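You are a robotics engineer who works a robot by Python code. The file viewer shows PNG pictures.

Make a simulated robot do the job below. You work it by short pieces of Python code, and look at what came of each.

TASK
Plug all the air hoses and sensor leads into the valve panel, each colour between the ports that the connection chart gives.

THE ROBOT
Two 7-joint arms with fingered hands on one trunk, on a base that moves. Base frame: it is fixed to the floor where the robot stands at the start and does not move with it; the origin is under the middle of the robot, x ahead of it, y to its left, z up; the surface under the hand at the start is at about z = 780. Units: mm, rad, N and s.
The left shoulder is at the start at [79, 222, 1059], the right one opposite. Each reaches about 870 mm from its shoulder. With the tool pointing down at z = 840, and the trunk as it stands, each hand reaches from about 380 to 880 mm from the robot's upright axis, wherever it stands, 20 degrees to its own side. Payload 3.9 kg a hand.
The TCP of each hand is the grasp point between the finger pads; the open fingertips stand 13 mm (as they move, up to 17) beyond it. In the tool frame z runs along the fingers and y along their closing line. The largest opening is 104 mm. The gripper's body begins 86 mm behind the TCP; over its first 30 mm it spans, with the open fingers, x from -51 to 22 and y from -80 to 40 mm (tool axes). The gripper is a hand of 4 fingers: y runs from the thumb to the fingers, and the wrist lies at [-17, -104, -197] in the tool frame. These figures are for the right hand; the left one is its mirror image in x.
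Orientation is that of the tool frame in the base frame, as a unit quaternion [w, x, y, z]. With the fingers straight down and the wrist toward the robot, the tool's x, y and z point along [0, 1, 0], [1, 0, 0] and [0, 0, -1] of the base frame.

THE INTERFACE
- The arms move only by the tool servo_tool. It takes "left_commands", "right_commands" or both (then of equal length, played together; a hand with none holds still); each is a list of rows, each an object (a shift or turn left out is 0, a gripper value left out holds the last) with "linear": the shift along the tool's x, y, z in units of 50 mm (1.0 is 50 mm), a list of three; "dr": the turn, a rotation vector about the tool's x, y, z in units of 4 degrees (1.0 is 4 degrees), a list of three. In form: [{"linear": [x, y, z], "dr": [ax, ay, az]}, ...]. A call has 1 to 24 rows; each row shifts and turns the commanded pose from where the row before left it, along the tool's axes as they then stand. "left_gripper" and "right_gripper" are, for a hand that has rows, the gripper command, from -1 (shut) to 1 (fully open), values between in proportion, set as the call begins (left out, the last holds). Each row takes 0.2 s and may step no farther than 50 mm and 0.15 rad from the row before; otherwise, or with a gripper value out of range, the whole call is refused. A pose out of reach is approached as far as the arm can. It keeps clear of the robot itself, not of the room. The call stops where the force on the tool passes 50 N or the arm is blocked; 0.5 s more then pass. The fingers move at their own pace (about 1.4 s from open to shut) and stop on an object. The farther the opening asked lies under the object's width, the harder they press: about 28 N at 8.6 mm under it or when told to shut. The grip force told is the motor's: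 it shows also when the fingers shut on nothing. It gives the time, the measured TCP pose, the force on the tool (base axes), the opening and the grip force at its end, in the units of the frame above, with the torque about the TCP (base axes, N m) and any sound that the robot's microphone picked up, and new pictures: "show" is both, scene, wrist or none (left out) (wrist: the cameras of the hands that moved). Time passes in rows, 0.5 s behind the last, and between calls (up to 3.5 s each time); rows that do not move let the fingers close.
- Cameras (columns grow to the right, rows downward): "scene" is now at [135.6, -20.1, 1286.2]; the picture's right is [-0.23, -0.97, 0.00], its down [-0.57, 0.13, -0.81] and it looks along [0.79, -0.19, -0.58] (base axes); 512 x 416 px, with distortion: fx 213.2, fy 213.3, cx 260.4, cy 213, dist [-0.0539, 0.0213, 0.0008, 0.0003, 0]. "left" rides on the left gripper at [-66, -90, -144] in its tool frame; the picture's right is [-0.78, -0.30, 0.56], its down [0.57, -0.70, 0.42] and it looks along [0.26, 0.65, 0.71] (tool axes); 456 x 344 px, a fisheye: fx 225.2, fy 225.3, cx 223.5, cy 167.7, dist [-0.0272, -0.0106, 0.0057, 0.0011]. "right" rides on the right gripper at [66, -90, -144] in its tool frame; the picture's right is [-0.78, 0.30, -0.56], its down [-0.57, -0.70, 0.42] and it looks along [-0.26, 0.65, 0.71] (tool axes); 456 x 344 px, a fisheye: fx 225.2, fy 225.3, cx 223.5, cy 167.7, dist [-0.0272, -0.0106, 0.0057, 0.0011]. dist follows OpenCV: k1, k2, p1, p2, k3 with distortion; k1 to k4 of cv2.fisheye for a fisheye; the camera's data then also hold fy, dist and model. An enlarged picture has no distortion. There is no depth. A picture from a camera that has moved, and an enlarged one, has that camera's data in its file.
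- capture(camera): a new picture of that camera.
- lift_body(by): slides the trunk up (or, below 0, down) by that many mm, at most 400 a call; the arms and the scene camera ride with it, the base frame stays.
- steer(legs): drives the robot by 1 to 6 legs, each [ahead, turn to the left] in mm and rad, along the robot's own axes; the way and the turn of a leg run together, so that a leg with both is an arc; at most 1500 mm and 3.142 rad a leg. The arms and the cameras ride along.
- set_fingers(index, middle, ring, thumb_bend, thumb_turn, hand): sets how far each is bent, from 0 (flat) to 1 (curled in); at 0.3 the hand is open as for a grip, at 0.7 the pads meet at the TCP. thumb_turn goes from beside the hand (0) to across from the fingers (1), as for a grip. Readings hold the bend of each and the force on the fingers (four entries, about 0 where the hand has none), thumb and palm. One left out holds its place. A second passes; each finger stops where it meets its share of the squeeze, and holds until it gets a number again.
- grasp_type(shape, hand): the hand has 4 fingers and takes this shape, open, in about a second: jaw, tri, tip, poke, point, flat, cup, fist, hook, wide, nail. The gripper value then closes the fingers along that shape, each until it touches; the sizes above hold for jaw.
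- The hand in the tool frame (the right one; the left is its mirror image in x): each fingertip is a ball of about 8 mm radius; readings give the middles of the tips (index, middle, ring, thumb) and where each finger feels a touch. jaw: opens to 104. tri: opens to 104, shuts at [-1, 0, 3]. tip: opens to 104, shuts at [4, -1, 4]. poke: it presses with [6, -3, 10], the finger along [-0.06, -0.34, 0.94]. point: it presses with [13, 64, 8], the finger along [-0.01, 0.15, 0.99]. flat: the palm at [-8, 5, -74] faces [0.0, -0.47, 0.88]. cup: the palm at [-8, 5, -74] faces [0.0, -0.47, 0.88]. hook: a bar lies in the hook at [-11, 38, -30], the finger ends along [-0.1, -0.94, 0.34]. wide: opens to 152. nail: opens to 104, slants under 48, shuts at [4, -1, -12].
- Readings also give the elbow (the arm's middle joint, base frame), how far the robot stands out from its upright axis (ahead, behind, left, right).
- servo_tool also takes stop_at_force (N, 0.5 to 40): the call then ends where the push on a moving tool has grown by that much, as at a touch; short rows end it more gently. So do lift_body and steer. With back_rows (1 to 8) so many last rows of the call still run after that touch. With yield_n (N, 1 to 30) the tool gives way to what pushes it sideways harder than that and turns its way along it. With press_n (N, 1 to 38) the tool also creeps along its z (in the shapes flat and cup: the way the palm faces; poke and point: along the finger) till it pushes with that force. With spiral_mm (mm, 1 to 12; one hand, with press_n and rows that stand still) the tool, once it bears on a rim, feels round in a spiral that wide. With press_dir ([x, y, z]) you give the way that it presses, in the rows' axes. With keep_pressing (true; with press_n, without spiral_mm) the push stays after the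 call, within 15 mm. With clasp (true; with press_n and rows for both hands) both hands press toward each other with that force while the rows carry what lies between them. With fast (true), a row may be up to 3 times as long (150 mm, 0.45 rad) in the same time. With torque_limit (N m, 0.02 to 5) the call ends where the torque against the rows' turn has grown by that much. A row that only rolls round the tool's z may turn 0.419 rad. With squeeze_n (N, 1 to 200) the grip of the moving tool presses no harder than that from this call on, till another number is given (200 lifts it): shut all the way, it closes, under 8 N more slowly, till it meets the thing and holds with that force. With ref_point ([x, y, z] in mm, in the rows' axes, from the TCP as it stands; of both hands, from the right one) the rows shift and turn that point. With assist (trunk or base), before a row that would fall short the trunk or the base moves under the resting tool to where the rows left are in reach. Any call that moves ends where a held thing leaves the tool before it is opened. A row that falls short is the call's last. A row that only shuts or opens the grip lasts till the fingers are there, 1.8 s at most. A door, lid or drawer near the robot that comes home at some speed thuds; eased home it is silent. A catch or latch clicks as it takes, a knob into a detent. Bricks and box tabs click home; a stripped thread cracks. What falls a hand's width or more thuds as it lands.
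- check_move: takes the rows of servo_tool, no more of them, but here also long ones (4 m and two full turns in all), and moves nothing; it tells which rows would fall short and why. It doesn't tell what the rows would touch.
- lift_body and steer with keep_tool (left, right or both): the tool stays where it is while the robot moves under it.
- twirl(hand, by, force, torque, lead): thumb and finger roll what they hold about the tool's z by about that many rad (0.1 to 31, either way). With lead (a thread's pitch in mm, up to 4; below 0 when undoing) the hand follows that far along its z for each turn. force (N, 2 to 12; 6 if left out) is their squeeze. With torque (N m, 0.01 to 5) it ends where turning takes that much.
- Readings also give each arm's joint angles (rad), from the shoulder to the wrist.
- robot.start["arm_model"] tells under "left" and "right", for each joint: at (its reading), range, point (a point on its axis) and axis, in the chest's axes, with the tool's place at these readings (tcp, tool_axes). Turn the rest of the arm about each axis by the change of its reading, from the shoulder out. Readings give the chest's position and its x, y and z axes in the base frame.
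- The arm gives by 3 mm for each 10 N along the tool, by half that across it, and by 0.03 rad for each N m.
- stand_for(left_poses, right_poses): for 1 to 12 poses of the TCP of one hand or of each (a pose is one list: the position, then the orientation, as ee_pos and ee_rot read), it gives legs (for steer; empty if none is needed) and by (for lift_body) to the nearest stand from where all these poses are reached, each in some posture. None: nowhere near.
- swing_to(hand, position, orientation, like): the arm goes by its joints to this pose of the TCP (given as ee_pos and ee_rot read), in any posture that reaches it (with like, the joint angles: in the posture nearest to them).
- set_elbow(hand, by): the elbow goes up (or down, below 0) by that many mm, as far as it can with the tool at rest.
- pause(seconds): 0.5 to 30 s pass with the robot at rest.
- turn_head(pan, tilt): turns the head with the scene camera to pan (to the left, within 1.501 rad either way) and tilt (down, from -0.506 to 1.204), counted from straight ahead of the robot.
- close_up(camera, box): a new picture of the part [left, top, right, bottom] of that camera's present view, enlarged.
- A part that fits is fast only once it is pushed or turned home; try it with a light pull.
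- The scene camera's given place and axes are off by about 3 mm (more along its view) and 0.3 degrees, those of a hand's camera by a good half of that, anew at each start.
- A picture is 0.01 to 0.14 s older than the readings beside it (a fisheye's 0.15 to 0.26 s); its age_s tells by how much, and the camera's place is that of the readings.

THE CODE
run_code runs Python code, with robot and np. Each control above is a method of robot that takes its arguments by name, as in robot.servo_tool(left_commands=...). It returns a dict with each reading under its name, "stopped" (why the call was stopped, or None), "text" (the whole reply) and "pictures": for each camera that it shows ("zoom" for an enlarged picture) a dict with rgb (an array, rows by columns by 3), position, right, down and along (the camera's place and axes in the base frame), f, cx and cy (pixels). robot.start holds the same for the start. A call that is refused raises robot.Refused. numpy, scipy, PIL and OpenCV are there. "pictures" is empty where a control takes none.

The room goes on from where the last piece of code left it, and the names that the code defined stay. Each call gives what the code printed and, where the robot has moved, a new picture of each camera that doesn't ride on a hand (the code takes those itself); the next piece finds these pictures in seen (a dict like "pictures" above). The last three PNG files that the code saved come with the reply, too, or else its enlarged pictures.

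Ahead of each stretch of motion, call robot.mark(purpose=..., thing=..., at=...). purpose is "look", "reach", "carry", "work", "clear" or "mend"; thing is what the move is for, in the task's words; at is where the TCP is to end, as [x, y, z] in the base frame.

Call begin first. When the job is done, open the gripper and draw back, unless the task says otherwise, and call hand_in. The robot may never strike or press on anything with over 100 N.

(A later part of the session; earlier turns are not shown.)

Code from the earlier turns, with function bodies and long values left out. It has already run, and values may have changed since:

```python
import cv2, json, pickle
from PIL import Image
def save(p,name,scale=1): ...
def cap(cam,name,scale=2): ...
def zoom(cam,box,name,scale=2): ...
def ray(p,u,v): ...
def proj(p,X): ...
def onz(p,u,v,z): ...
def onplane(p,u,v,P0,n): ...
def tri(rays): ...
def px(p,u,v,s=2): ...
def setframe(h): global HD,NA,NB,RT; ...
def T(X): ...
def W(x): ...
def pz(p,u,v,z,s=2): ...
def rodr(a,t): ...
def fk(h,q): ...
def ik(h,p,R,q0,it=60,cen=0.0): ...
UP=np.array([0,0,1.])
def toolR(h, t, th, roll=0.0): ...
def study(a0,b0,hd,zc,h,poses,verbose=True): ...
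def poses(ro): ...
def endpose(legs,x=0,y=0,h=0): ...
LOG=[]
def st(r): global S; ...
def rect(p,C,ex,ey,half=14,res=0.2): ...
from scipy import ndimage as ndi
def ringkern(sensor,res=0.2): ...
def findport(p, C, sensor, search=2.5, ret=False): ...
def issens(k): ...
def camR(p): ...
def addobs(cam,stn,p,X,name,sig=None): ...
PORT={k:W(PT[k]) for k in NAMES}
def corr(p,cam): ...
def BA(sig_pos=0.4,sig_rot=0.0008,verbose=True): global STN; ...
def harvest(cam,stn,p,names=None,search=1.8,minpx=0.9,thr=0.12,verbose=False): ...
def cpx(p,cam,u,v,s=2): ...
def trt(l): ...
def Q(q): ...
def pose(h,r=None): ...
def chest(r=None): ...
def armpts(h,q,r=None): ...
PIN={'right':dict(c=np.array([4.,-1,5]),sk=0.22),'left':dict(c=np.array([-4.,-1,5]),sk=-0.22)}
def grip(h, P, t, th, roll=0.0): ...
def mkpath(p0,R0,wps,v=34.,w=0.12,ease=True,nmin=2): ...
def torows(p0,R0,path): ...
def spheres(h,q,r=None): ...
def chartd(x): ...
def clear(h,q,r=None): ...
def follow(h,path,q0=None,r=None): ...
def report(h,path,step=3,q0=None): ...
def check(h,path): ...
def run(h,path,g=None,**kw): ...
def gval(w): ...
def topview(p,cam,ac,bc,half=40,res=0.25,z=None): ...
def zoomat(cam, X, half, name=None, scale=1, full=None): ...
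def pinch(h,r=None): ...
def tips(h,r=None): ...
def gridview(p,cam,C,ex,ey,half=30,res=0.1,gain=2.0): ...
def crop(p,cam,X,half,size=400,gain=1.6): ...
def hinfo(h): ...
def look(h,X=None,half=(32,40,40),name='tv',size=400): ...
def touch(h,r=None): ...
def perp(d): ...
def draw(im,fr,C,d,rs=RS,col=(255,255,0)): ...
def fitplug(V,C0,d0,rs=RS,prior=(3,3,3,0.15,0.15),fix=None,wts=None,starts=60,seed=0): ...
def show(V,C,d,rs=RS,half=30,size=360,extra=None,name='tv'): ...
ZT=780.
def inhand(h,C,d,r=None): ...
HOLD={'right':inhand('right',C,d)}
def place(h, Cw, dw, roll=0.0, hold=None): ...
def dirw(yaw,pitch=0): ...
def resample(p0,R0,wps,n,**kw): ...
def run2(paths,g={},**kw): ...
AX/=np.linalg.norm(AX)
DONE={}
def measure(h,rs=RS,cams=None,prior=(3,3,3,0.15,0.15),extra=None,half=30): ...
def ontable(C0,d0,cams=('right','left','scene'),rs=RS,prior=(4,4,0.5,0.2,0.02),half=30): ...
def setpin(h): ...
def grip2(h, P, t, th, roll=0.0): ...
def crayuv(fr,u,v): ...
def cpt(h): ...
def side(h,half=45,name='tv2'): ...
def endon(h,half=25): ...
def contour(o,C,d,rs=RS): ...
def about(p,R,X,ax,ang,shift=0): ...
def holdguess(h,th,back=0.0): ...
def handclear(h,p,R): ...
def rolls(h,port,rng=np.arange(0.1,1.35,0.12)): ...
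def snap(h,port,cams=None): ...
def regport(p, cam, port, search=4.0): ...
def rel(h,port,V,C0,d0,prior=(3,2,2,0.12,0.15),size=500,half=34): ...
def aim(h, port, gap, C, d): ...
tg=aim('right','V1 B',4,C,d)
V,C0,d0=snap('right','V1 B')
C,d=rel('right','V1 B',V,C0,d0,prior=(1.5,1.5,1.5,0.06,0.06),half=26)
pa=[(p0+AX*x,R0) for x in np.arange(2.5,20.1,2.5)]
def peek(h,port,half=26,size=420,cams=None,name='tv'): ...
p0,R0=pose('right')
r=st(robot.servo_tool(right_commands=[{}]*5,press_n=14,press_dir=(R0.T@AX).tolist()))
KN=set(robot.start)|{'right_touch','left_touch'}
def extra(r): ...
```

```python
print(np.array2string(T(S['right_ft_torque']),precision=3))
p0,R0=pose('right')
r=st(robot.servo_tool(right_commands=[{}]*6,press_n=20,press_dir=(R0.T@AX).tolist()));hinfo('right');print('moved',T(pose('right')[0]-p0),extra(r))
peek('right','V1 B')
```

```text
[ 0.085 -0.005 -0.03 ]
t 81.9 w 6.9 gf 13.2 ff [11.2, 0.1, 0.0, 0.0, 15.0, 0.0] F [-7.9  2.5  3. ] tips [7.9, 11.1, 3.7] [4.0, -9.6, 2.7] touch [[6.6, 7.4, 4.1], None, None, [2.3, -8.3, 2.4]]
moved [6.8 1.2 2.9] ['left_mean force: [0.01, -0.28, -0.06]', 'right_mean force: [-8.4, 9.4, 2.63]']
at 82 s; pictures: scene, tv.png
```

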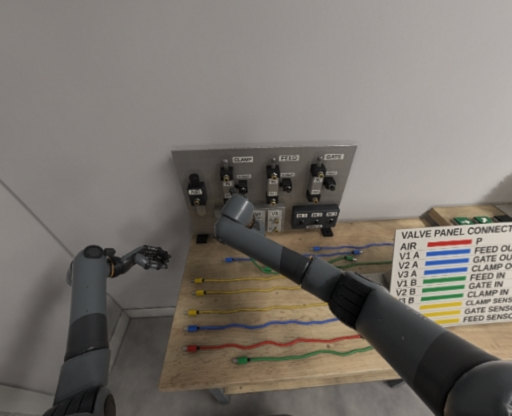

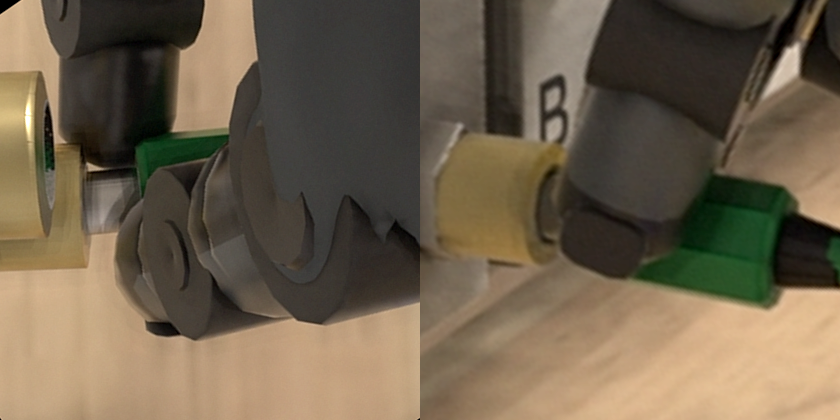

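```python
ks=set()
for L_ in LOG: 
    for k in L_:
        if k not in KN and 'joints allow' not in k and 'mean force' not in k: print(L_['time'],k,L_[k])
V={c:zoomat(c,PORT['V1 B']-AX*12,40) for c in('right','left')}
ims=[]
for c,(ex,ey) in dict(right=(-AX,NB),left=(-AX,-UP)).items():
    q,sh,s=regport(V[c],c,'V1 B') if c=='left' else (corr(V[c],c),0,0)
    if c=='right': q['position']=q['position']-W([2.1,-0.8,0.6])
    ims.append(gridview(q,'raw',PORT['V1 B']-AX*15,ex,ey,half=35,res=0.1,gain=1.6)[150:-150])
Image.fromarray(np.vstack(ims)).save('tv.png')
```

```text
17.1 stopped in row 3 (right hand) the force on the tool changed by as much as was asked; the commanded pose now lies on the row's line, as far along as the tool got
18.8 stopped in row 4 (right hand) the force on the tool changed by as much as was asked; the commanded pose now lies on the row's line, as far along as the tool got
25.2 stopped in row 3 (right hand) the held thing left the tool; the commanded pose is now the measured one
77.4 stopped in row 7 (right hand) the force on the tool changed by as much as was asked; the commanded pose now lies on the row's line, as far along as the tool got
at 82 s; pictures: tv.png
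```

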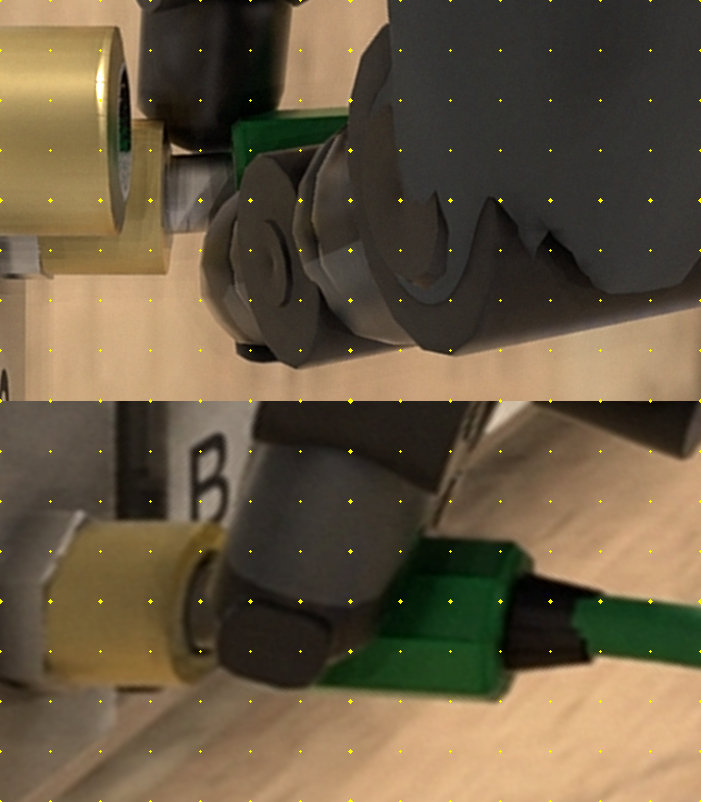

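```python
p0,R0=pose('right');print(T(pinch('right')-PORT['V1 B']),[None if t is None else t-T(PORT['V1 B']) for t in touch('right')])
robot.mark(purpose='mend',thing='green air hose plug in V1 B',at=(p0-AX*18).tolist())
r=run('right',[(p0-AX*2.0-UP*0.5,R0)]);hinfo('right')
r=st(robot.set_fingers(index=0.62,thumb_bend=0.615,thumb_turn=0.935,hand='right'));hinfo('right')
print(T(pinch('right')-PORT['V1 B']))
peek('right','V1 B',half=32)
```

```text
[-5.3 -2.9  2.8] [array([-3.2, -8.5, -0.3]), None, None, array([-10.5,   4.9,   5.7])]
t 82.5 right at [869.5 549.8 848.5] err [ 1.4 -0.1  0.4] rot 0.003 F [-3.8  3.7  4.3] w 6.9 gf 13.3
t 82.5 w 6.9 gf 13.3 ff [11.7, 0.0, 0.1, 0.0, 15.2, 0.1] F [-3.8  3.7  4.3] tips [7.9, 11.1, 3.7] [4.0, -9.6, 2.7] touch [[6.2, 7.4, 4.3], None, None, [4.1, -6.6, 2.6]]
t 83.7 w 25.5 gf 0.1 ff [0.0, 0.0, 0.0, 0.0, 0.1, 0.1] F [-0.5 -0.2 -0.5] tips [8.3, 18.2, 3.8] [9.3, -22.1, 3.5] touch None
[-2.  -3.1  2.3]
at 84 s; pictures: scene, tv.png
```

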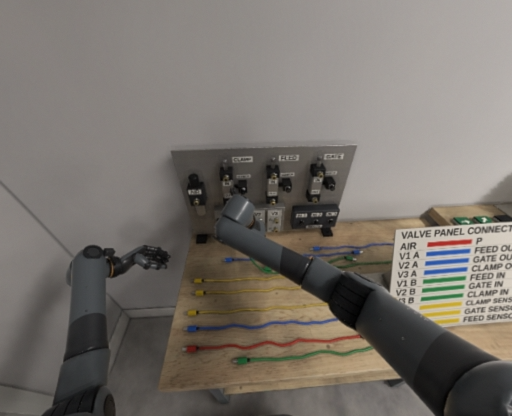

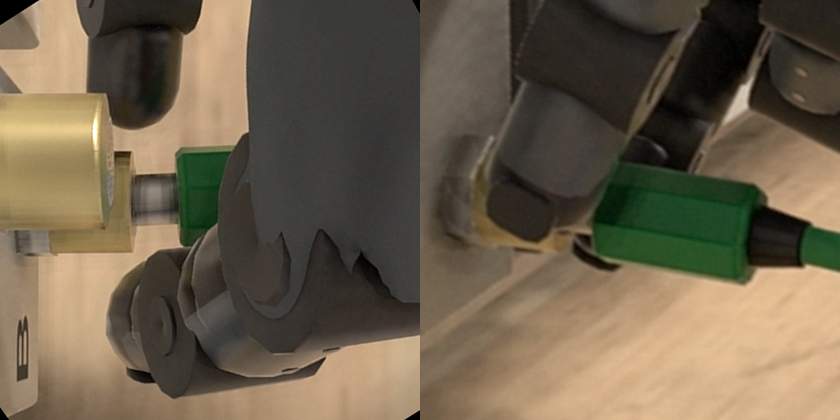

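```python
p0,R0=pose('right');sh=PORT['V1 B']+W([-25,-2.2,0.3])-pinch('right')
r=run('right',mkpath(p0,R0,[(p0+sh,R0)],v=9),squeeze_n=40)
r=st(robot.set_fingers(index=0.8,thumb_bend=0.8,hand='right'));hinfo('right');print(T(pinch('right')-PORT['V1 B']),[None if t is None else t-T(PORT['V1 B']) for t in touch('right')],np.array2string(T(S['right_ft_torque']),precision=3))
peek('right','V1 B',half=32)
```

```text
t 85.1 right at [850.8 547.9 843.3] err [ 2.8  0.  -1.1] rot 0.004 F [-0.6  0.5  0.4] w 25.3 gf 0.0
t 86.1 w 10.2 gf 17.0 ff [14.9, 0.0, 0.0, 0.0, 18.9, 0.0] F [-0.7  3.9  2.4] tips [8.5, 14.7, 2.6] [8.0, -10.1, 3.8] touch [[8.1, 10.0, 3.5], None, None, [7.1, -5.1, 3.6]]
[-23.5  -1.1  -1. ] [array([-22.2,  -8. ,  -4.2]), None, None, array([-25.7,   5.7,   1.1])] [ 0.021 -0.008  0.01 ]
at 86 s; pictures: scene, tv.png
```

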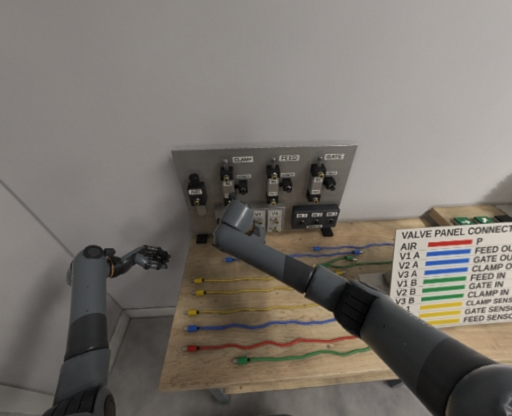

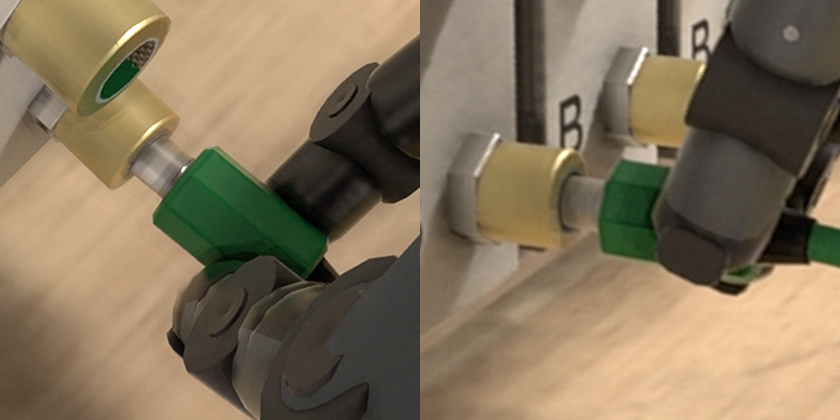

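```python
p0,R0=pose('right');pc_=p0+W([0,1.5,1.2])
pa=[(pc_,R0),(pc_,R0)]+[(pc_+1.2*(np.cos(a)*NB+np.sin(a)*UP),R0) for a in np.arange(0,2*np.pi,np.pi/3)]+[(pc_,R0)]*2
robot.mark(purpose='work',thing='green air hose plug into V1 B',at=(p0+AX*7).tolist())
r=run('right',pa,press_n=16,press_dir=(R0.T@AX).tolist());hinfo('right');print('moved',T(pose('right')[0]-p0),extra(r))
peek('right','V1 B',half=32)
```

```text
t 88.4 right at [854.3 553.2 846.3] err [ 4.8 -1.2  0.5] rot 0.008 F [-14.6   1.2   2. ] w 10.6 gf 18.1
t 88.4 w 10.6 gf 18.1 ff [16.4, 0.0, 0.0, 0.0, 20.5, 0.0] F [-14.6   1.2   2. ] tips [8.5, 14.7, 2.6] [3.2, -9.7, 2.2] touch [[7.8, 10.9, 2.4], None, None, [2.5, -4.5, 1.8]]
moved [4.8 0.3 1.7] []
at 88 s; pictures: scene, tv.png
```

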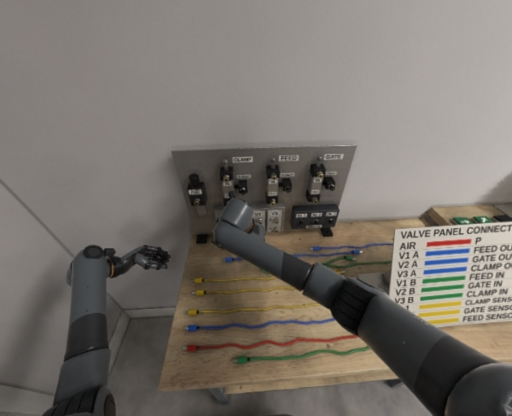

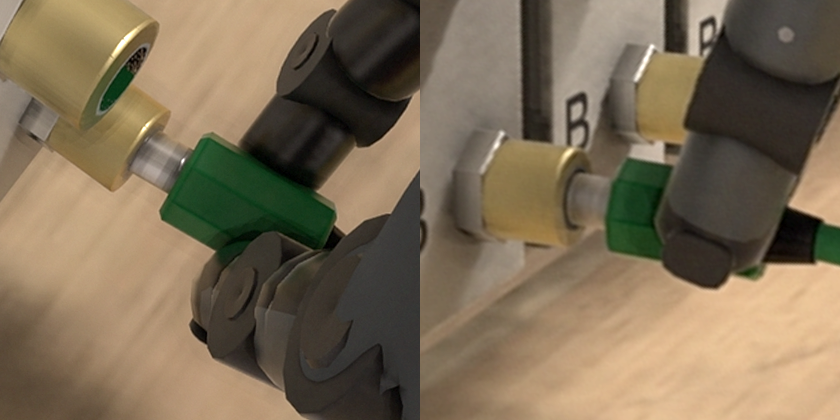

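```python
p0,R0=pose('right')
robot.mark(purpose='work',thing='green air hose plug in V1 B, light pull',at=(p0-AX*7).tolist())
r=run('right',[(p0-AX*x,R0) for x in (3,6,8,8,8)]);hinfo('right');print('moved',T(pose('right')[0]-p0),extra(r))
peek('right','V1 B',half=32)
```

```text
t 89.5 right at [853.  552.  845.6] err [ 6.7 -1.3 -0.7] rot 0.004 F [-1.   1.7  1.9] w 10.5 gf 16.0
t 89.5 w 10.5 gf 16.0 ff [15.2, 0.1, 0.0, 0.0, 17.6, 0.1] F [-1.   1.7  1.9] tips [7.4, 16.2, 2.9] [5.1, -9.0, 1.9] touch [[8.3, 11.5, 2.5], None, None, [3.6, -3.7, 2.4]]
moved [-1.3 -1.3 -0.7] ['left_mean force: [-0.11, -0.07, 0.05]', 'right_mean force: [-0.09, 1.92, 1.47]']
at 90 s; pictures: scene, tv.png
```

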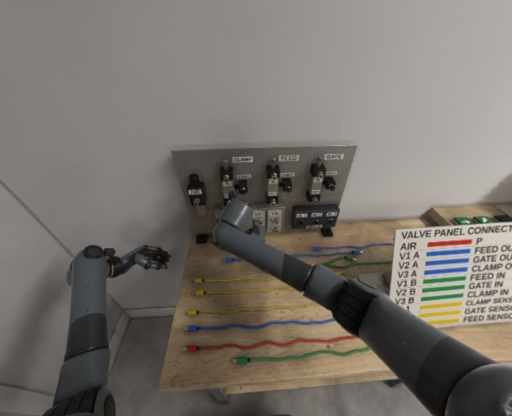

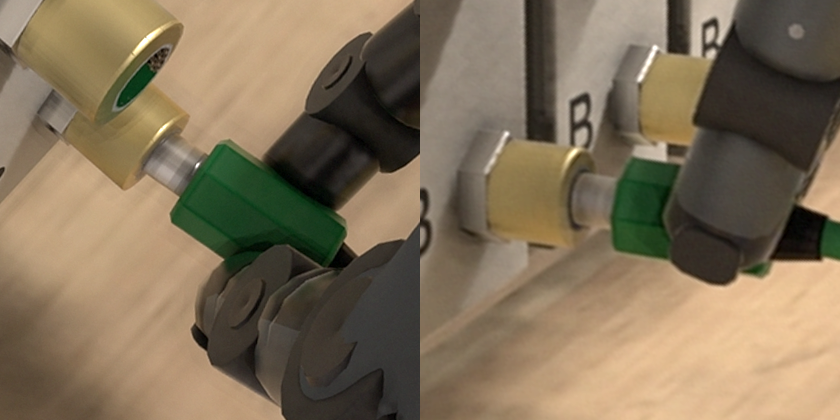

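```python
p0,R0=pose('right')
r=run('right',[(p0-AX*x+W([0,0.5,0.5]),R0) for x in (1.5,3.2,3.2,3.2)]);hinfo('right');print('moved',T(pose('right')[0]-p0),T(r['right_mean force']))
peek('right','V1 B',half=32)
```

```text
t 90.4 right at [851.6 551.9 845.3] err [ 1.8 -0.6 -0.8] rot 0.002 F [5.3 2.6 1. ] w 10.6 gf 16.7
t 90.4 w 10.6 gf 16.7 ff [14.9, 0.0, 0.0, 0.0, 17.1, 0.0] F [5.3 2.6 1. ] tips [7.4, 16.2, 2.9] [5.1, -9.0, 1.9] touch [[7.3, 11.1, 3.1], None, None, [4.5, -3.1, 1.7]]
moved [-1.4 -0.1 -0.3] [5.9 2.3 2. ]
at 90 s; pictures: scene, tv.png
```

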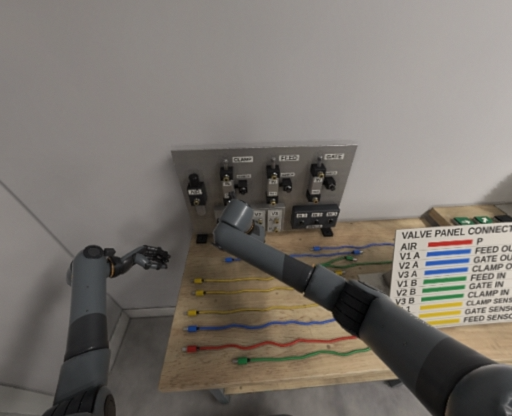

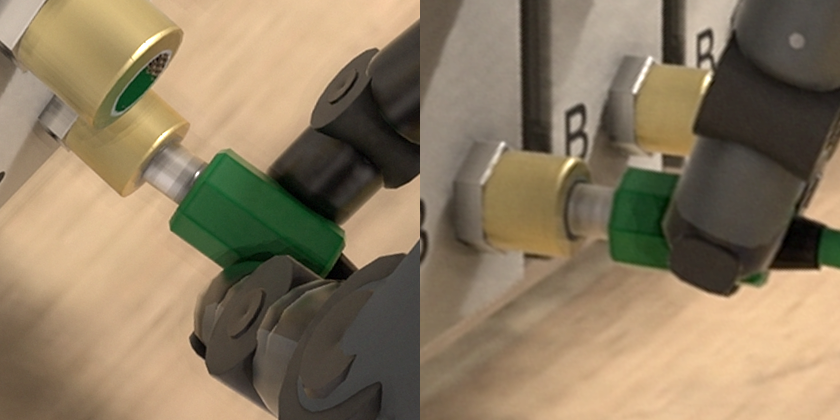

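```python
p0,R0=pose('right')
robot.mark(purpose='work',thing='green air hose plug into V1 B',at=(p0-AX*13).tolist())
r=run('right',[(p0+AX*3,R0)])
r=st(robot.set_fingers(index=0.63,thumb_bend=0.63,thumb_turn=0.925,hand='right'))
p0,R0=pose('right');print(T(pinch('right')-PORT['V1 B']))
sh=PORT['V1 B']+W([-39,-1.0,0.3])-pinch('right')
r=run('right',mkpath(p0,R0,[(p0+sh,R0)],v=9))
r=st(robot.set_fingers(index=0.8,thumb_bend=0.8,hand='right'));hinfo('right');print(T(pinch('right')-PORT['V1 B']),[None if t is None else t-T(PORT['V1 B']) for t in touch('right')],np.array2string(T(S['right_ft_torque']),precision=3))
peek('right','V1 B',half=38)
```

```text
t 91.1 right at [852.3 551.9 845. ] err [-2.3 -0.  -0.3] rot 0.002 F [0.6 2.4 2.6] w 10.6 gf 16.3
[-20.    1.4   0.8]
t 93.4 right at [832.5 549.1 844.5] err [-0.8 -0.5 -0.2] rot 0.003 F [ 0.1 -0.2  0.3] w 22.2 gf 0.0
t 94.5 w 3.5 gf 2.7 ff [2.1, 0.1, 0.0, 0.0, 3.6, 0.0] F [-1.8  1.7  1.3] tips [7.8, 12.7, 2.6] [11.1, -5.1, 0.9] touch [[11.1, 8.6, 4.7], None, None, [11.2, 0.7, 4.5]]
[-39.3  -6.2  -0.8] [array([-36. ,  -9.2,  -4.6]), None, None, array([-37.4,  -2.1,  -1.3])] [-0.016 -0.027  0.01 ]
at 95 s; pictures: scene, tv.png
```

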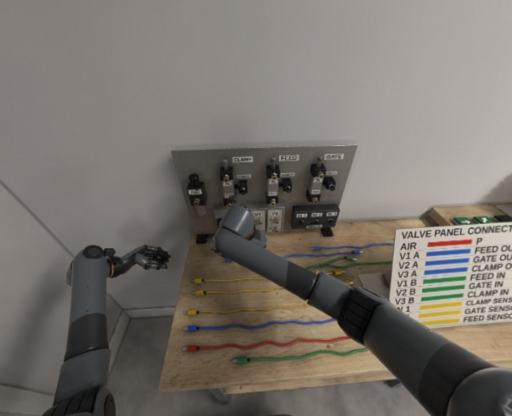

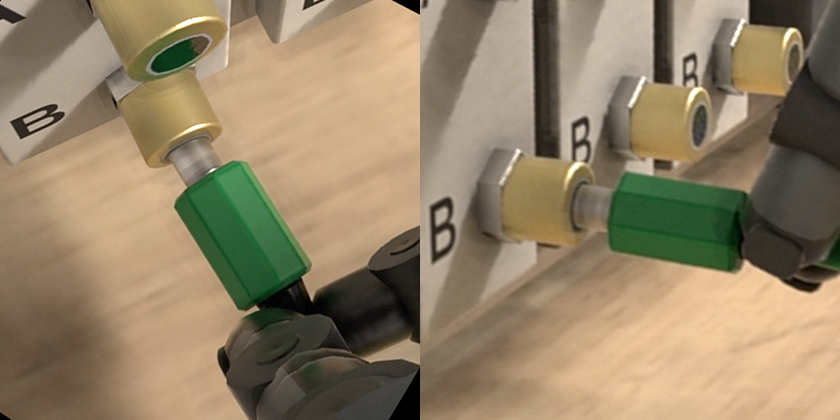

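```python
p0,R0=pose('right')
r=run('right',[(p0+W([0,2.5,0.8]),R0),(p0+W([0.5,4.5,1.5]),R0)])
r=st(robot.set_fingers(index=0.8,thumb_bend=0.8,hand='right'));hinfo('right');print(T(pinch('right')-PORT['V1 B']),[None if t is None else t-T(PORT['V1 B']) for t in touch('right')])
p0,R0=pose('right')
r=run('right',[(p0+AX*x,R0) for x in (3,6,8,10,12,12)]);hinfo('right');print('moved',T(pose('right')[0]-p0),extra(r),[None if t is None else t-T(PORT['V1 B']) for t in touch('right')])
peek('right','V1 B',half=38)
```

```text
t 95.2 right at [831.8 551.3 845. ] err [-1.3 -3.1 -0.2] rot 0.005 F [-3.1  0.  -0.5] w 3.5 gf 3.2
t 96.1 w 3.8 gf 3.0 ff [2.7, 0.1, 0.0, 0.1, 2.7, 0.0] F [-2.7 -0.8 -1. ] tips [7.7, 13.6, 2.3] [11.5, -4.9, 1.1] touch [[10.3, 9.3, 4.3], None, None, [10.7, 1.8, 4.0]]
[-39.8  -5.2   0.1] [array([-37.5,  -8.6,  -3.8]), None, None, array([-38.5,  -1.9,  -0.5])]
t 97.6 right at [838.8 553.3 845.2] err [-5.2  2.   0.4] rot 0.006 F [-17.7   0.7   0.3] w 3.8 gf 4.7
t 97.6 w 3.8 gf 4.7 ff [4.1, 0.0, 0.0, 0.1, 4.7, 0.0] F [-17.7   0.7   0.3] tips [7.5, 12.5, 1.5] [9.0, -5.9, 0.9] touch [[9.0, 8.2, 4.5], None, None, [9.3, 0.9, 4.1]]
moved [6.8 1.9 0.4] [] [array([-32. ,  -5.6,  -3.6]), None, None, array([-33.1,   0.9,  -0.4])]
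at 98 s; pictures: scene, tv.png
```

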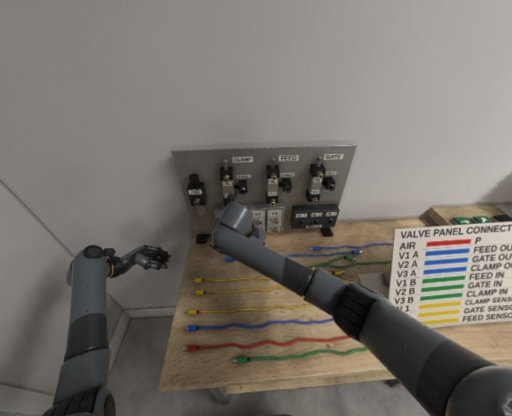

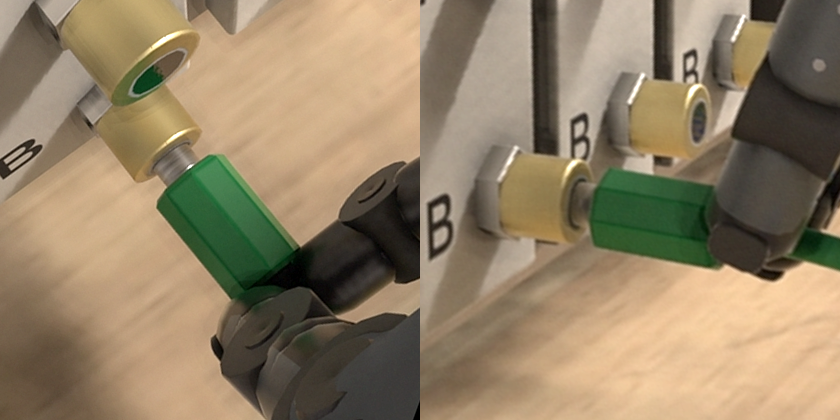

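```python
p0,R0=pose('right')
r=run('right',[(p0+AX*x,R0) for x in (2,4,6,7.5,7.5)]);hinfo('right');print('moved',T(pose('right')[0]-p0),extra(r),[None if t is None else t-T(PORT['V1 B']) for t in touch('right')])
peek('right','V1 B',half=38)
```

```text
t 99.1 right at [841.  553.4 846.7] err [-5.3  0.1  1.5] rot 0.005 F [-26.2  -0.6   0.4] w 3.2 gf 7.3
t 99.1 w 3.2 gf 7.3 ff [8.3, 0.0, 0.1, 0.1, 6.8, 0.0] F [-26.2  -0.6   0.4] tips [7.5, 12.5, 1.5] [8.0, -5.2, 1.0] touch [[10.0, 9.7, 4.3], None, None, [7.7, 0.4, 3.7]]
moved [2.2 0.1 1.5] [] [array([-28.7,  -6.9,  -2.2]), None, None, array([-32.6,   1.2,   1.1])]
at 99 s; pictures: scene, tv.png
```

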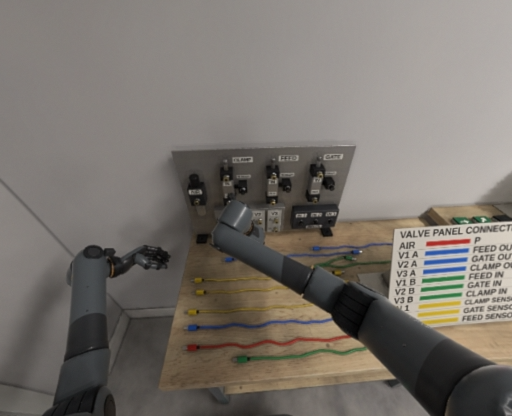

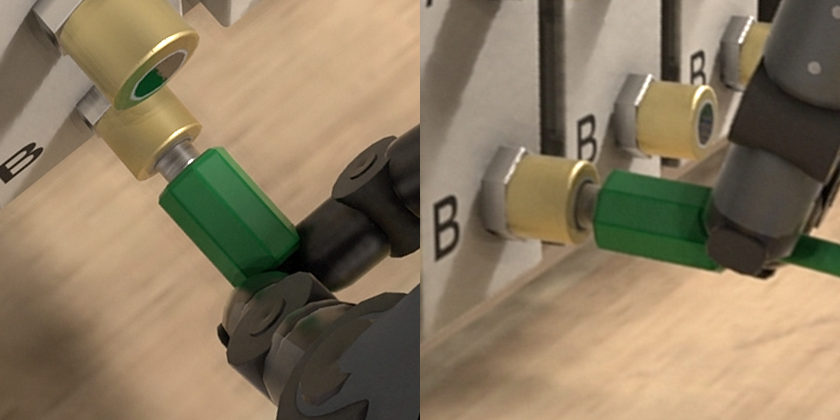

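```python
def seatview(h,port,cams=None,half=35):
    ims=[];o='left' if h=='right' else 'right'
    for c in (cams or (h,o)):
        z=zoomat(c,PORT[port]-AX*12,40);q=corr(z,c);v=q['position']-PORT[port];v-=AX*(v@AX);v/=np.linalg.norm(v)
        ey=np.cross(AX,v);ey*=1 if (ey@(NB-UP))>0 else -1
        if c=='right': q['position']=q['position']-W([2.1,-0.8,0.6])
        ims.append(gridview(q,'raw',PORT[port]-AX*15,-AX,ey,half=half,res=0.1,gain=1.6)[int(half*10-170):-int(half*10-170)])
    Image.fromarray(np.vstack(ims)).save('tv.png')
seatview('right','V1 B');print(np.array2string(T(S['right_ft_torque']),precision=3),cpt('right')-T(PORT['V1 B']))
```

```text
[ 0.013  0.091 -0.1  ] [-41.   -4.   -1.7]
at 99 s; pictures: tv.png
```

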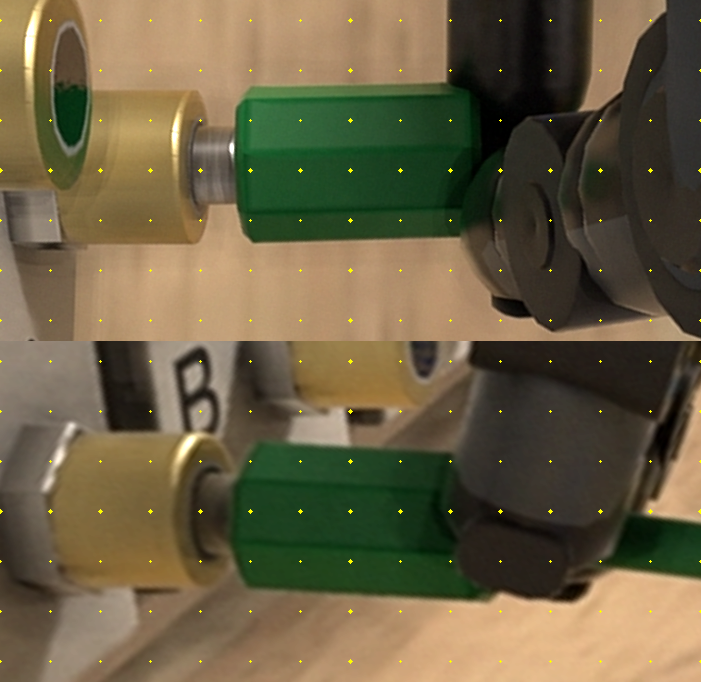

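```python
p0,R0=pose('right')
pa=[(p0+W([0,b,z]),R0) for b,z in [(1,0.8),(2,1.6),(3,1.6),(3,3),(1.5,3),(1.5,1.5),(2,1.8),(2,1.8)]]
r=run('right',pa);hinfo('right');print('moved',T(pose('right')[0]-p0),extra(r),cpt('right')-T(PORT['V1 B']))
seatview('right','V1 B')
```

```text
t 100.8 right at [846.5 554.  848.2] err [ 5.5 -1.4 -0.3] rot 0.008 F [-17.1  -1.8   0.2] w 2.4 gf 17.8
t 100.8 w 2.4 gf 17.8 ff [24.1, 0.0, 0.1, 0.1, 12.7, 0.0] F [-17.1  -1.8   0.2] tips [7.9, 12.1, 1.8] [9.5, -4.6, 1.0] touch [[11.3, 10.1, 5.5], None, None, [9.3, 0.3, 3.0]]
moved [5.5 0.6 1.5] ['heard: snap'] [-34.7  -8.2  -3.9]
at 101 s; pictures: scene, tv.png
```

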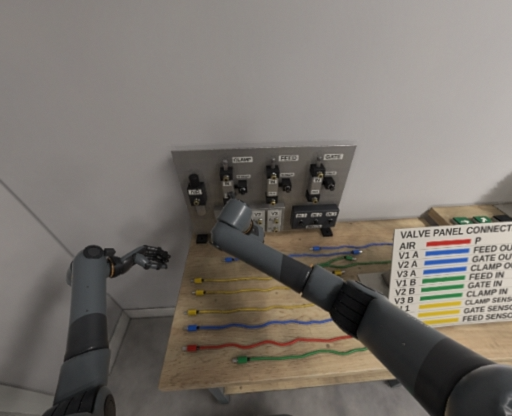

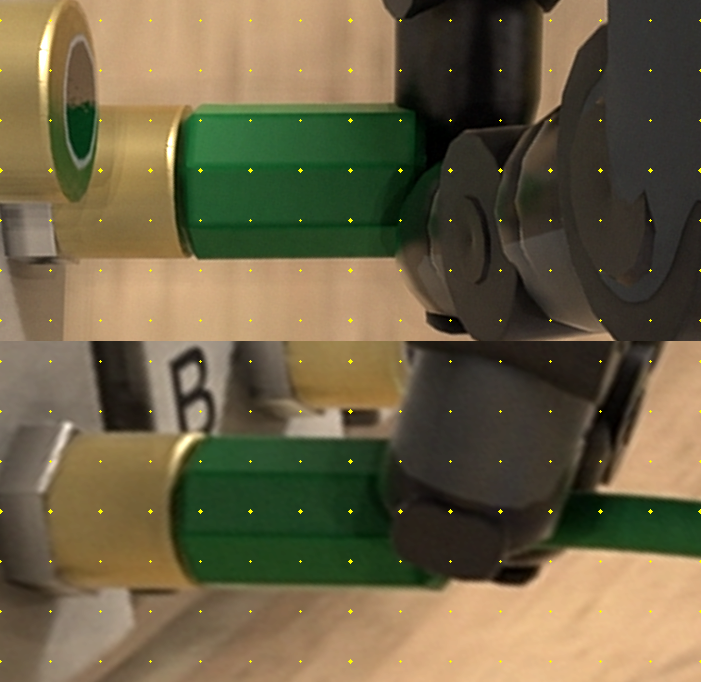

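```python
DONE['V1 B']='g1'
for L_ in LOG:
    if L_['time'] in (80.2,81.9,88.4,97.6,99.1):
        F=T(L_['right_force']);x=T(L_['right_ee_pos'])+np.cross(F,T(L_['right_ft_torque']))/(F@F)*1000-T(PORT['V1 B']);print(L_['time'],F,x+F*(3-x[0])/F[0])
def tablemap(cams=('scene',),a=(440,900),b=(-20,760),res=0.75,name='map',z=None,boxes=None):
    ims=[]
    for cam in cams:
        full=robot.capture(camera=cam)['pictures'][cam];pc=corr(full,cam);H,Wd=full['rgb'].shape[:2]
        ga=np.arange(a[1],a[0],-res);gb=np.arange(b[1],b[0],-res);X=W(np.stack(np.broadcast_arrays(ga[:,None],gb[None,:],z or ZT+5),2).reshape(-1,3))
        uv=proj(pc,X).reshape(len(ga),len(gb),2).astype(np.float32);im=cv2.remap(full['rgb'],uv[...,0],uv[...,1],cv2.INTER_CUBIC)
        nb=max(1,int(round((b[1]-b[0])/260)));na=max(1,int(round((a[1]-a[0])/240)))
        for ia in np.array_split(np.arange(len(ga)),na):
            for ib in np.array_split(np.arange(len(gb)),nb):
                sub=uv[np.ix_(ia,ib)].reshape(-1,2);lo=np.maximum(sub.min(0)-3,0);hi=np.minimum(sub.max(0)+3,[Wd,H])
                if (hi-lo).min()<10: continue
                q=corr(robot.close_up(camera=cam,box=[int(lo[0]),int(lo[1]),int(hi[0]),int(hi[1])])['pictures']['zoom'],cam)
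                Xs=X.reshape(len(ga),len(gb),3)[np.ix_(ia,ib)];u2=proj(q,Xs.reshape(-1,3)).reshape(len(ia),len(ib),2).astype(np.float32)
                ok=(u2[...,0]>0)&(u2[...,1]>0)&(u2[...,0]<q['rgb'].shape[1]-1)&(u2[...,1]<q['rgb'].shape[0]-1)
                t=cv2.remap(q['rgb'],u2[...,0],u2[...,1],cv2.INTER_LINEAR);blk=im[np.ix_(ia,ib)];blk[ok]=t[ok];im[np.ix_(ia,ib)]=blk
        im=np.clip(im*1.25,0,255).astype(np.uint8)
        for x in range(int(np.ceil(a[0]/50)*50),a[1],50):
            v=int((a[1]-x)/res);cv2.putText(im,str(x),(0,v+4),0,0.4,(255,255,255),1)
            for y in range(int(np.ceil(b[0]/50)*50),b[1],50): cv2.circle(im,(int((b[1]-y)/res),v),1,(255,255,255),-1)
        for y in range(int(np.ceil(b[0]/50)*50),b[1],50): cv2.putText(im,str(y),(int((b[1]-y)/res)-12,im.shape[0]-4),0,0.4,(255,255,255),1)
        ims.append(im)
    Image.fromarray(np.vstack(ims)).save(name+'.png')
tablemap(('scene','left','right'),a=(680,900),b=(-20,720),res=0.7)
```

```text
80.2 [-10.5   1.9   0.2] [  3.  -11.6  -0.6]
81.9 [-7.9  2.5  3. ] [ 3.  -7.7 -5. ]
88.4 [-14.6   1.2   2. ] [  3.  -11.6  -7. ]
97.6 [-17.7   0.7   0.3] [ 3.  -1.9 -2.1]
99.1 [-26.2  -0.6   0.4] [ 3.  -3.  -2.4]
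at 101 s; pictures: map.png
```

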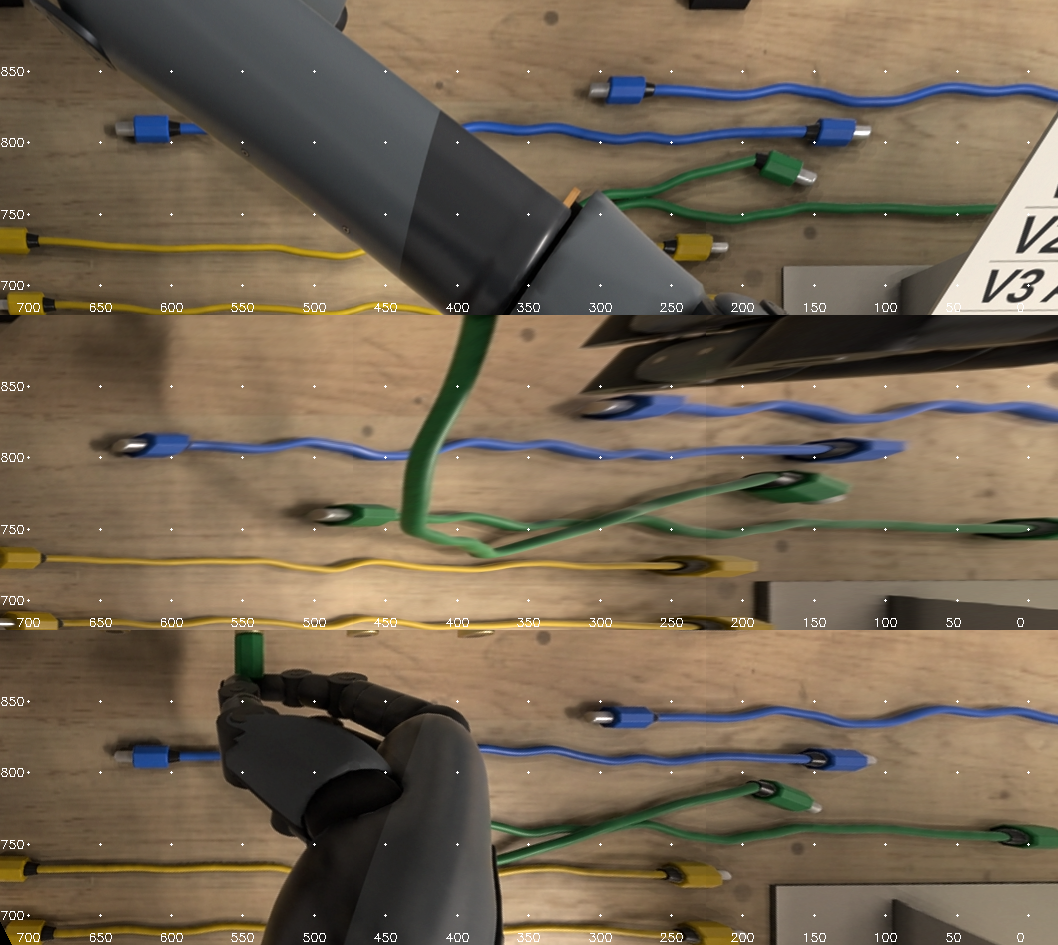

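```python
NAT={'right':dict(c=np.array([4.1,-0.85,2.8]),v=np.array([8,28,1.2])/np.linalg.norm([8,28,1.2])),'left':dict(c=np.array([-4.1,-0.85,2.8]),v=np.array([-8,28,1.2])/np.linalg.norm([8,28,1.2]))}
def gnat(h,P,t,th=None,roll=0.02):
    PIN[h].update(NAT[h]);return grip2(h,P,t,np.radians(15) if th is None else th,roll*(1 if h=='right' else -1))
p0,R0=pose('right')
pa=[(p0-AX*5,R0),(p0-AX*8,R0),(p0-AX*9,R0)]
pa+=mkpath(*pa[-1],[(p0-AX*30+UP*30,R0),gnat('right',W([775,505,905]),dirw(50),roll=0.15),gnat('right',W([760,478,880]),dirw(88))],v=26)
report('right',pa,0);print(len(pa),check('right',pa))
robot.mark(purpose='clear',thing='green air hose plug in V1 B',at=pa[-1][0].tolist())
r=run('right',pa,g=gval(22),squeeze_n=8);hinfo('right')
ims=[]
X=W([770,480,810])
for c in('right','left','scene'):
    z=zoomat(c,X,130);V[c]=z;ims.append(crop(z,c,X,110,420,1.3)[0])
Image.fromarray(np.hstack(ims)).save('tv.png')
```

```text
16 [759. 473. 882.] [ 0.66  0.72 -1.    1.98  0.35 -1.39  1.61] e0.0 {'chart': (118, 'fore'), 'table': 106, 'panel': 77, 'elb': array([ 450.,  158., 1032.])}
min chart (98, 'fore') table 58 panel 20 maxerr 0.0
17 every row is in reach
t 104.8 right at [765.9 475.2 880.5] err [ 6.5  1.9 -1.2] rot 0.010 F [0.8 0.3 0. ] w 22.9 gf 0.0
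t 104.8 w 22.9 gf 0.0 ff [0.1, 0.0, 0.0, 0.1, 0.0, 0.0] F [0.8 0.3 0. ] tips [8.4, 18.7, 5.0] [0.1, -20.6, 3.5] touch None
at 105 s; pictures: scene, tv.png
```

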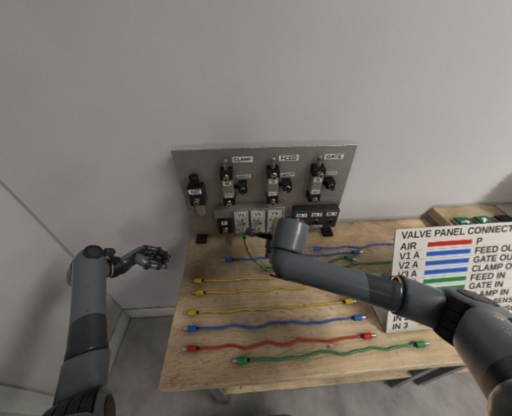

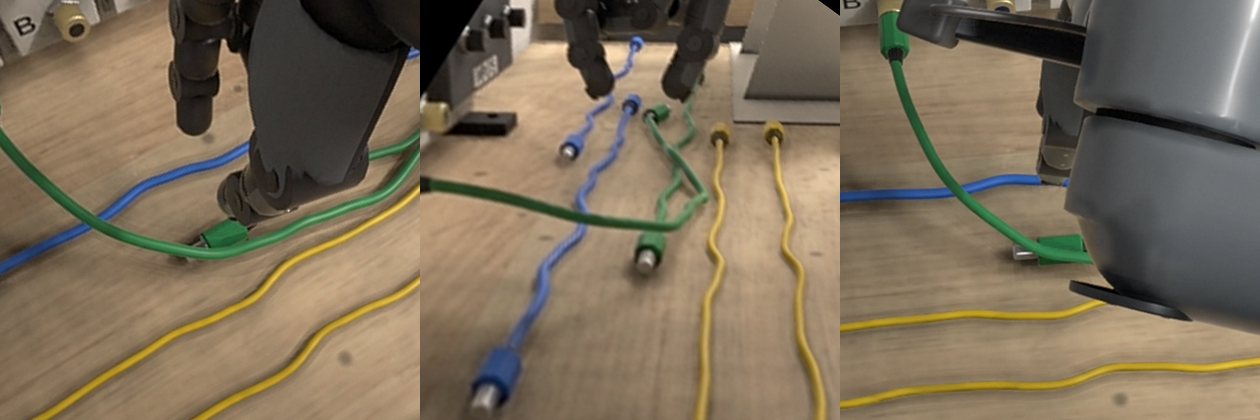

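```python
def cmask(rgb,col):
    hsv=cv2.cvtColor(rgb,cv2.COLOR_RGB2HSV).astype(float);H,Sa,Va=hsv[...,0]*2,hsv[...,1]/255,hsv[...,2]/255
    if col=='green': return (H>105)&(H<170)&(Sa>0.35)&(Va>0.06)
    if col=='blue': return (H>200)&(H<245)&(Sa>0.35)&(Va>0.08)
    if col=='red': return ((H>345)|(H<10))&(Sa>0.55)&(Va>0.12)
    if col=='yellow': return (H>36)&(H<62)&(Sa>0.62)&(Va>0.15)
def carve(V,col,lo,hi,step=2.0,need=None,dil=1.0):
    g=[np.arange(l,h_,step) for l,h_ in zip(lo,hi)];G=np.stack(np.meshgrid(*g,indexing='ij'),-1).reshape(-1,3);X=W(G);cnt=np.zeros(len(X),int)
    for cam,p in V.items():
        pc=corr(p,cam.split('_')[0]);m=cmask(p['rgb'],col);dist=ndi.distance_transform_edt(~m)
        c=(X-pc['position'])@np.stack([pc['right'],pc['down'],pc['along']],1);u=p['f']*c[:,0]/c[:,2]+p['cx'];v=p['f']*c[:,1]/c[:,2]+p['cy']
        ok=(u>0)&(v>0)&(u<m.shape[1]-1)&(v<m.shape[0]-1)&(c[:,2]>0);dd=np.full(len(X),99.);dd[ok]=dist[v[ok].round().astype(int),u[ok].round().astype(int)]*c[ok,2]/p['f']
        cnt+=dd<dil
    return G[cnt>=(need or len(V))]
V={c:V[c] for c in('right','left','scene')}
G=carve({c:V[c] for c in('right','left')},'green',(700,380,780),(860,580,860),1.5,dil=0.3)
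for b in range(400,560,10):
    s=G[(abs(G[:,1]-b)<1)&(G[:,2]>784)]
    if len(s):
        from scipy.cluster.hierarchy import fclusterdata
        l=fclusterdata(s,3,criterion='distance') if len(s)>1 else np.array([1]);print(b,[(s[l==i].mean(0)[[0,2]].round().tolist(),int((l==i).sum())) for i in np.unique(l)])
C,d=ontable(W([757,475,787.7]),dirw(90),cams=('right','left'))
```

```text
400 [([736.0, 796.0], 3)]
410 [([736.0, 800.0], 2)]
420 [([734.0, 802.0], 1), ([738.0, 806.0], 1)]
430 [([737.0, 808.0], 5), ([744.0, 789.0], 1), ([745.0, 786.0], 1)]
440 [([736.0, 812.0], 2), ([739.0, 815.0], 2), ([745.0, 790.0], 1), ([746.0, 788.0], 1)]
450 [([738.0, 818.0], 5), ([745.0, 794.0], 1)]
460 [([738.0, 820.0], 4), ([744.0, 797.0], 4)]
470 [([738.0, 825.0], 3), ([755.0, 793.0], 59)]
480 [([756.0, 796.0], 59), ([746.0, 839.0], 8), ([738.0, 828.0], 1)]
490 [([755.0, 801.0], 46), ([746.0, 842.0], 7), ([739.0, 834.0], 1)]
500 [([744.0, 844.0], 4), ([756.0, 808.0], 15), ([759.0, 798.0], 7)]
510 [([746.0, 850.0], 2), ([763.0, 814.0], 11)]
520 [([770.0, 818.0], 6)]
530 [([784.0, 823.0], 11)]
540 [([801.0, 831.0], 15)]
550 [([826.0, 840.0], 16)]
plug [759.5 476.2 787.5] yaw 88.1 pitch -0.1 [0.6 0.8] ['right', 'left']
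at 105 s; pictures: tv.png
```

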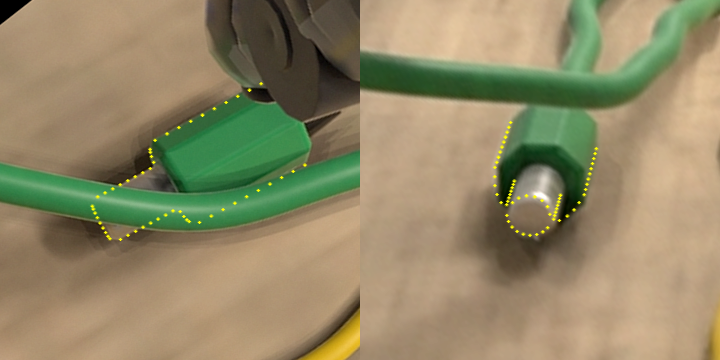

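```python
d[2]=0;d/=np.linalg.norm(d);G=C-4.0*d
def at(G,da,z): return np.array([*(G+NA*da)[:2],ZT+z])
pa=mkpath(*pose('right'),[gnat('right',at(G,19,55),d),gnat('right',at(G,18,28),d)],v=20)
pa+=[gnat('right',at(G,da,z),d) for da,z in [(14,26.5),(8,26),(2,25),(-1.5,22),(-1.5,18),(-0.5,15)]]
report('right',pa,0)
robot.mark(purpose='reach',thing='second green air hose plug',at=gnat('right',at(G,0,10.5),d)[0].tolist())
r=run('right',pa);hinfo('right')
def down(h,n=5,rows=3,**kw):
    R0=pose(h)[1];r=st(robot.servo_tool(**{h+'_commands':[{}]*rows},press_n=n,press_dir=(R0.T@-UP).tolist(),**kw));hinfo(h);print(tips(h)[[0,3]].tolist().__repr__()[:0],tips(h)[0],tips(h)[3],touch(h),cpt(h));return r
r=down('right');side('right',35)
```

```text
11 [758. 468. 797.] [ 0.59  0.7  -1.11  1.83  0.23 -1.2   1.67] e0.0 {'chart': (111, 'fore'), 'table': 21, 'panel': 78, 'elb': array([ 435.,  161., 1012.])}
min chart (106, 'fore') table 21 panel 59 maxerr 0.0
t 107.6 right at [760.7 467.8 797.3] err [2.4 0.3 0.6] rot 0.011 F [3.1 2.9 1.4] w 19.2 gf 0.0
t 107.6 w 19.2 gf 0.0 ff [0.0, 0.0, 0.0, 0.0, 0.0, 0.0] F [3.1 2.9 1.4] tips [8.4, 18.7, 5.0] [0.8, -18.0, 3.1] touch None
t 108.5 w 21.6 gf 0.0 ff [0.1, 0.0, 0.0, 0.0, 0.0, 0.0] F [2.8 1.2 1.9] tips [8.4, 18.7, 5.0] [-0.8, -19.4, 2.7] touch None
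 [780.5 469.9 791. ] [741.4 472.9 792.5] [] [750.4 490.5 792.8]
at 109 s; pictures: scene, tv2.png
```

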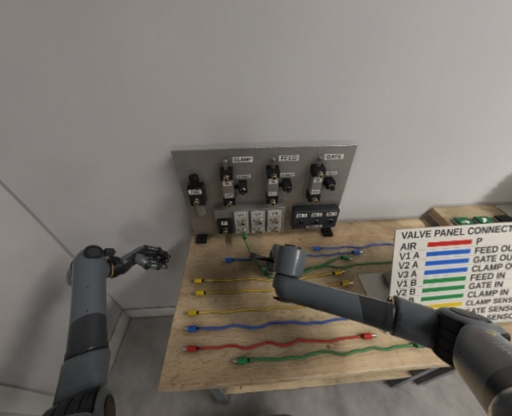

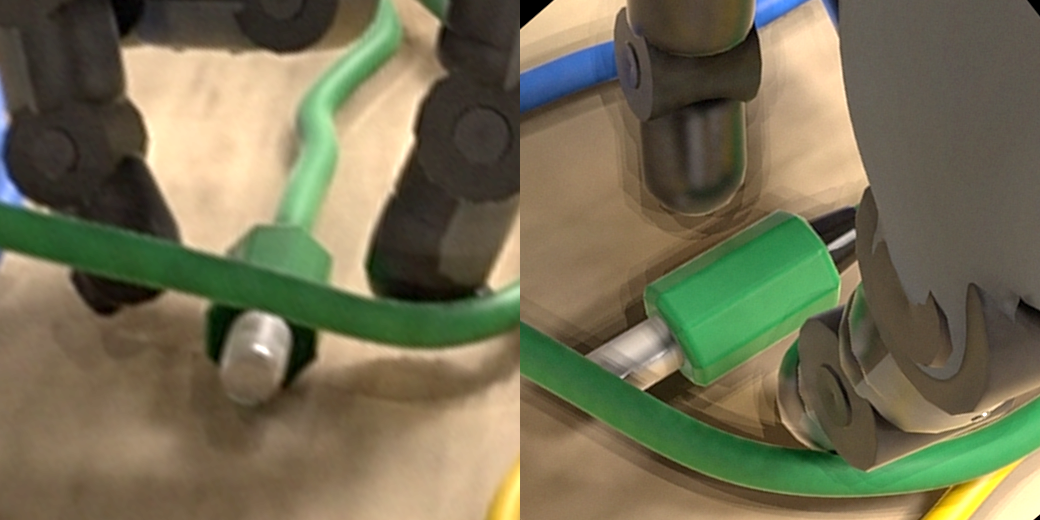

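```python
r=down('right',n=7,rows=2)
r=down('right',n=6,rows=3,right_gripper=-1,squeeze_n=9);side('right',30)
```

```text
t 109.4 w 20.3 gf 0.0 ff [0.0, 0.1, 0.0, 0.0, 1.2, 0.1] F [3.1 1.  3.3] tips [8.5, 17.5, 3.3] [0.1, -18.3, 3.2] touch [None, None, None, [-7.7, -21.7, 11.4]]
 [779.6 471.1 791.7] [743.  474.5 791.2] [None, None, None, array([737.7, 470.4, 781.5])] [744.7 490.  801.3]
t 111.1 w 4.3 gf 8.3 ff [11.1, 0.0, 0.1, 0.1, 12.9, 0.1] F [-0.4  1.2  6.9] tips [8.0, 10.7, 5.4] [-1.3, -13.1, 2.8] touch [[6.6, 7.3, 6.5], None, None, [-1.6, -7.8, 4.7]]
 [770.7 472.9 788.6] [745.1 471.1 789.8] [array([767.1, 472.9, 787.4]), None, None, array([750.1, 469.7, 787.7])] [746.8 471.7 791. ]
at 111 s; pictures: scene, tv2.png
```

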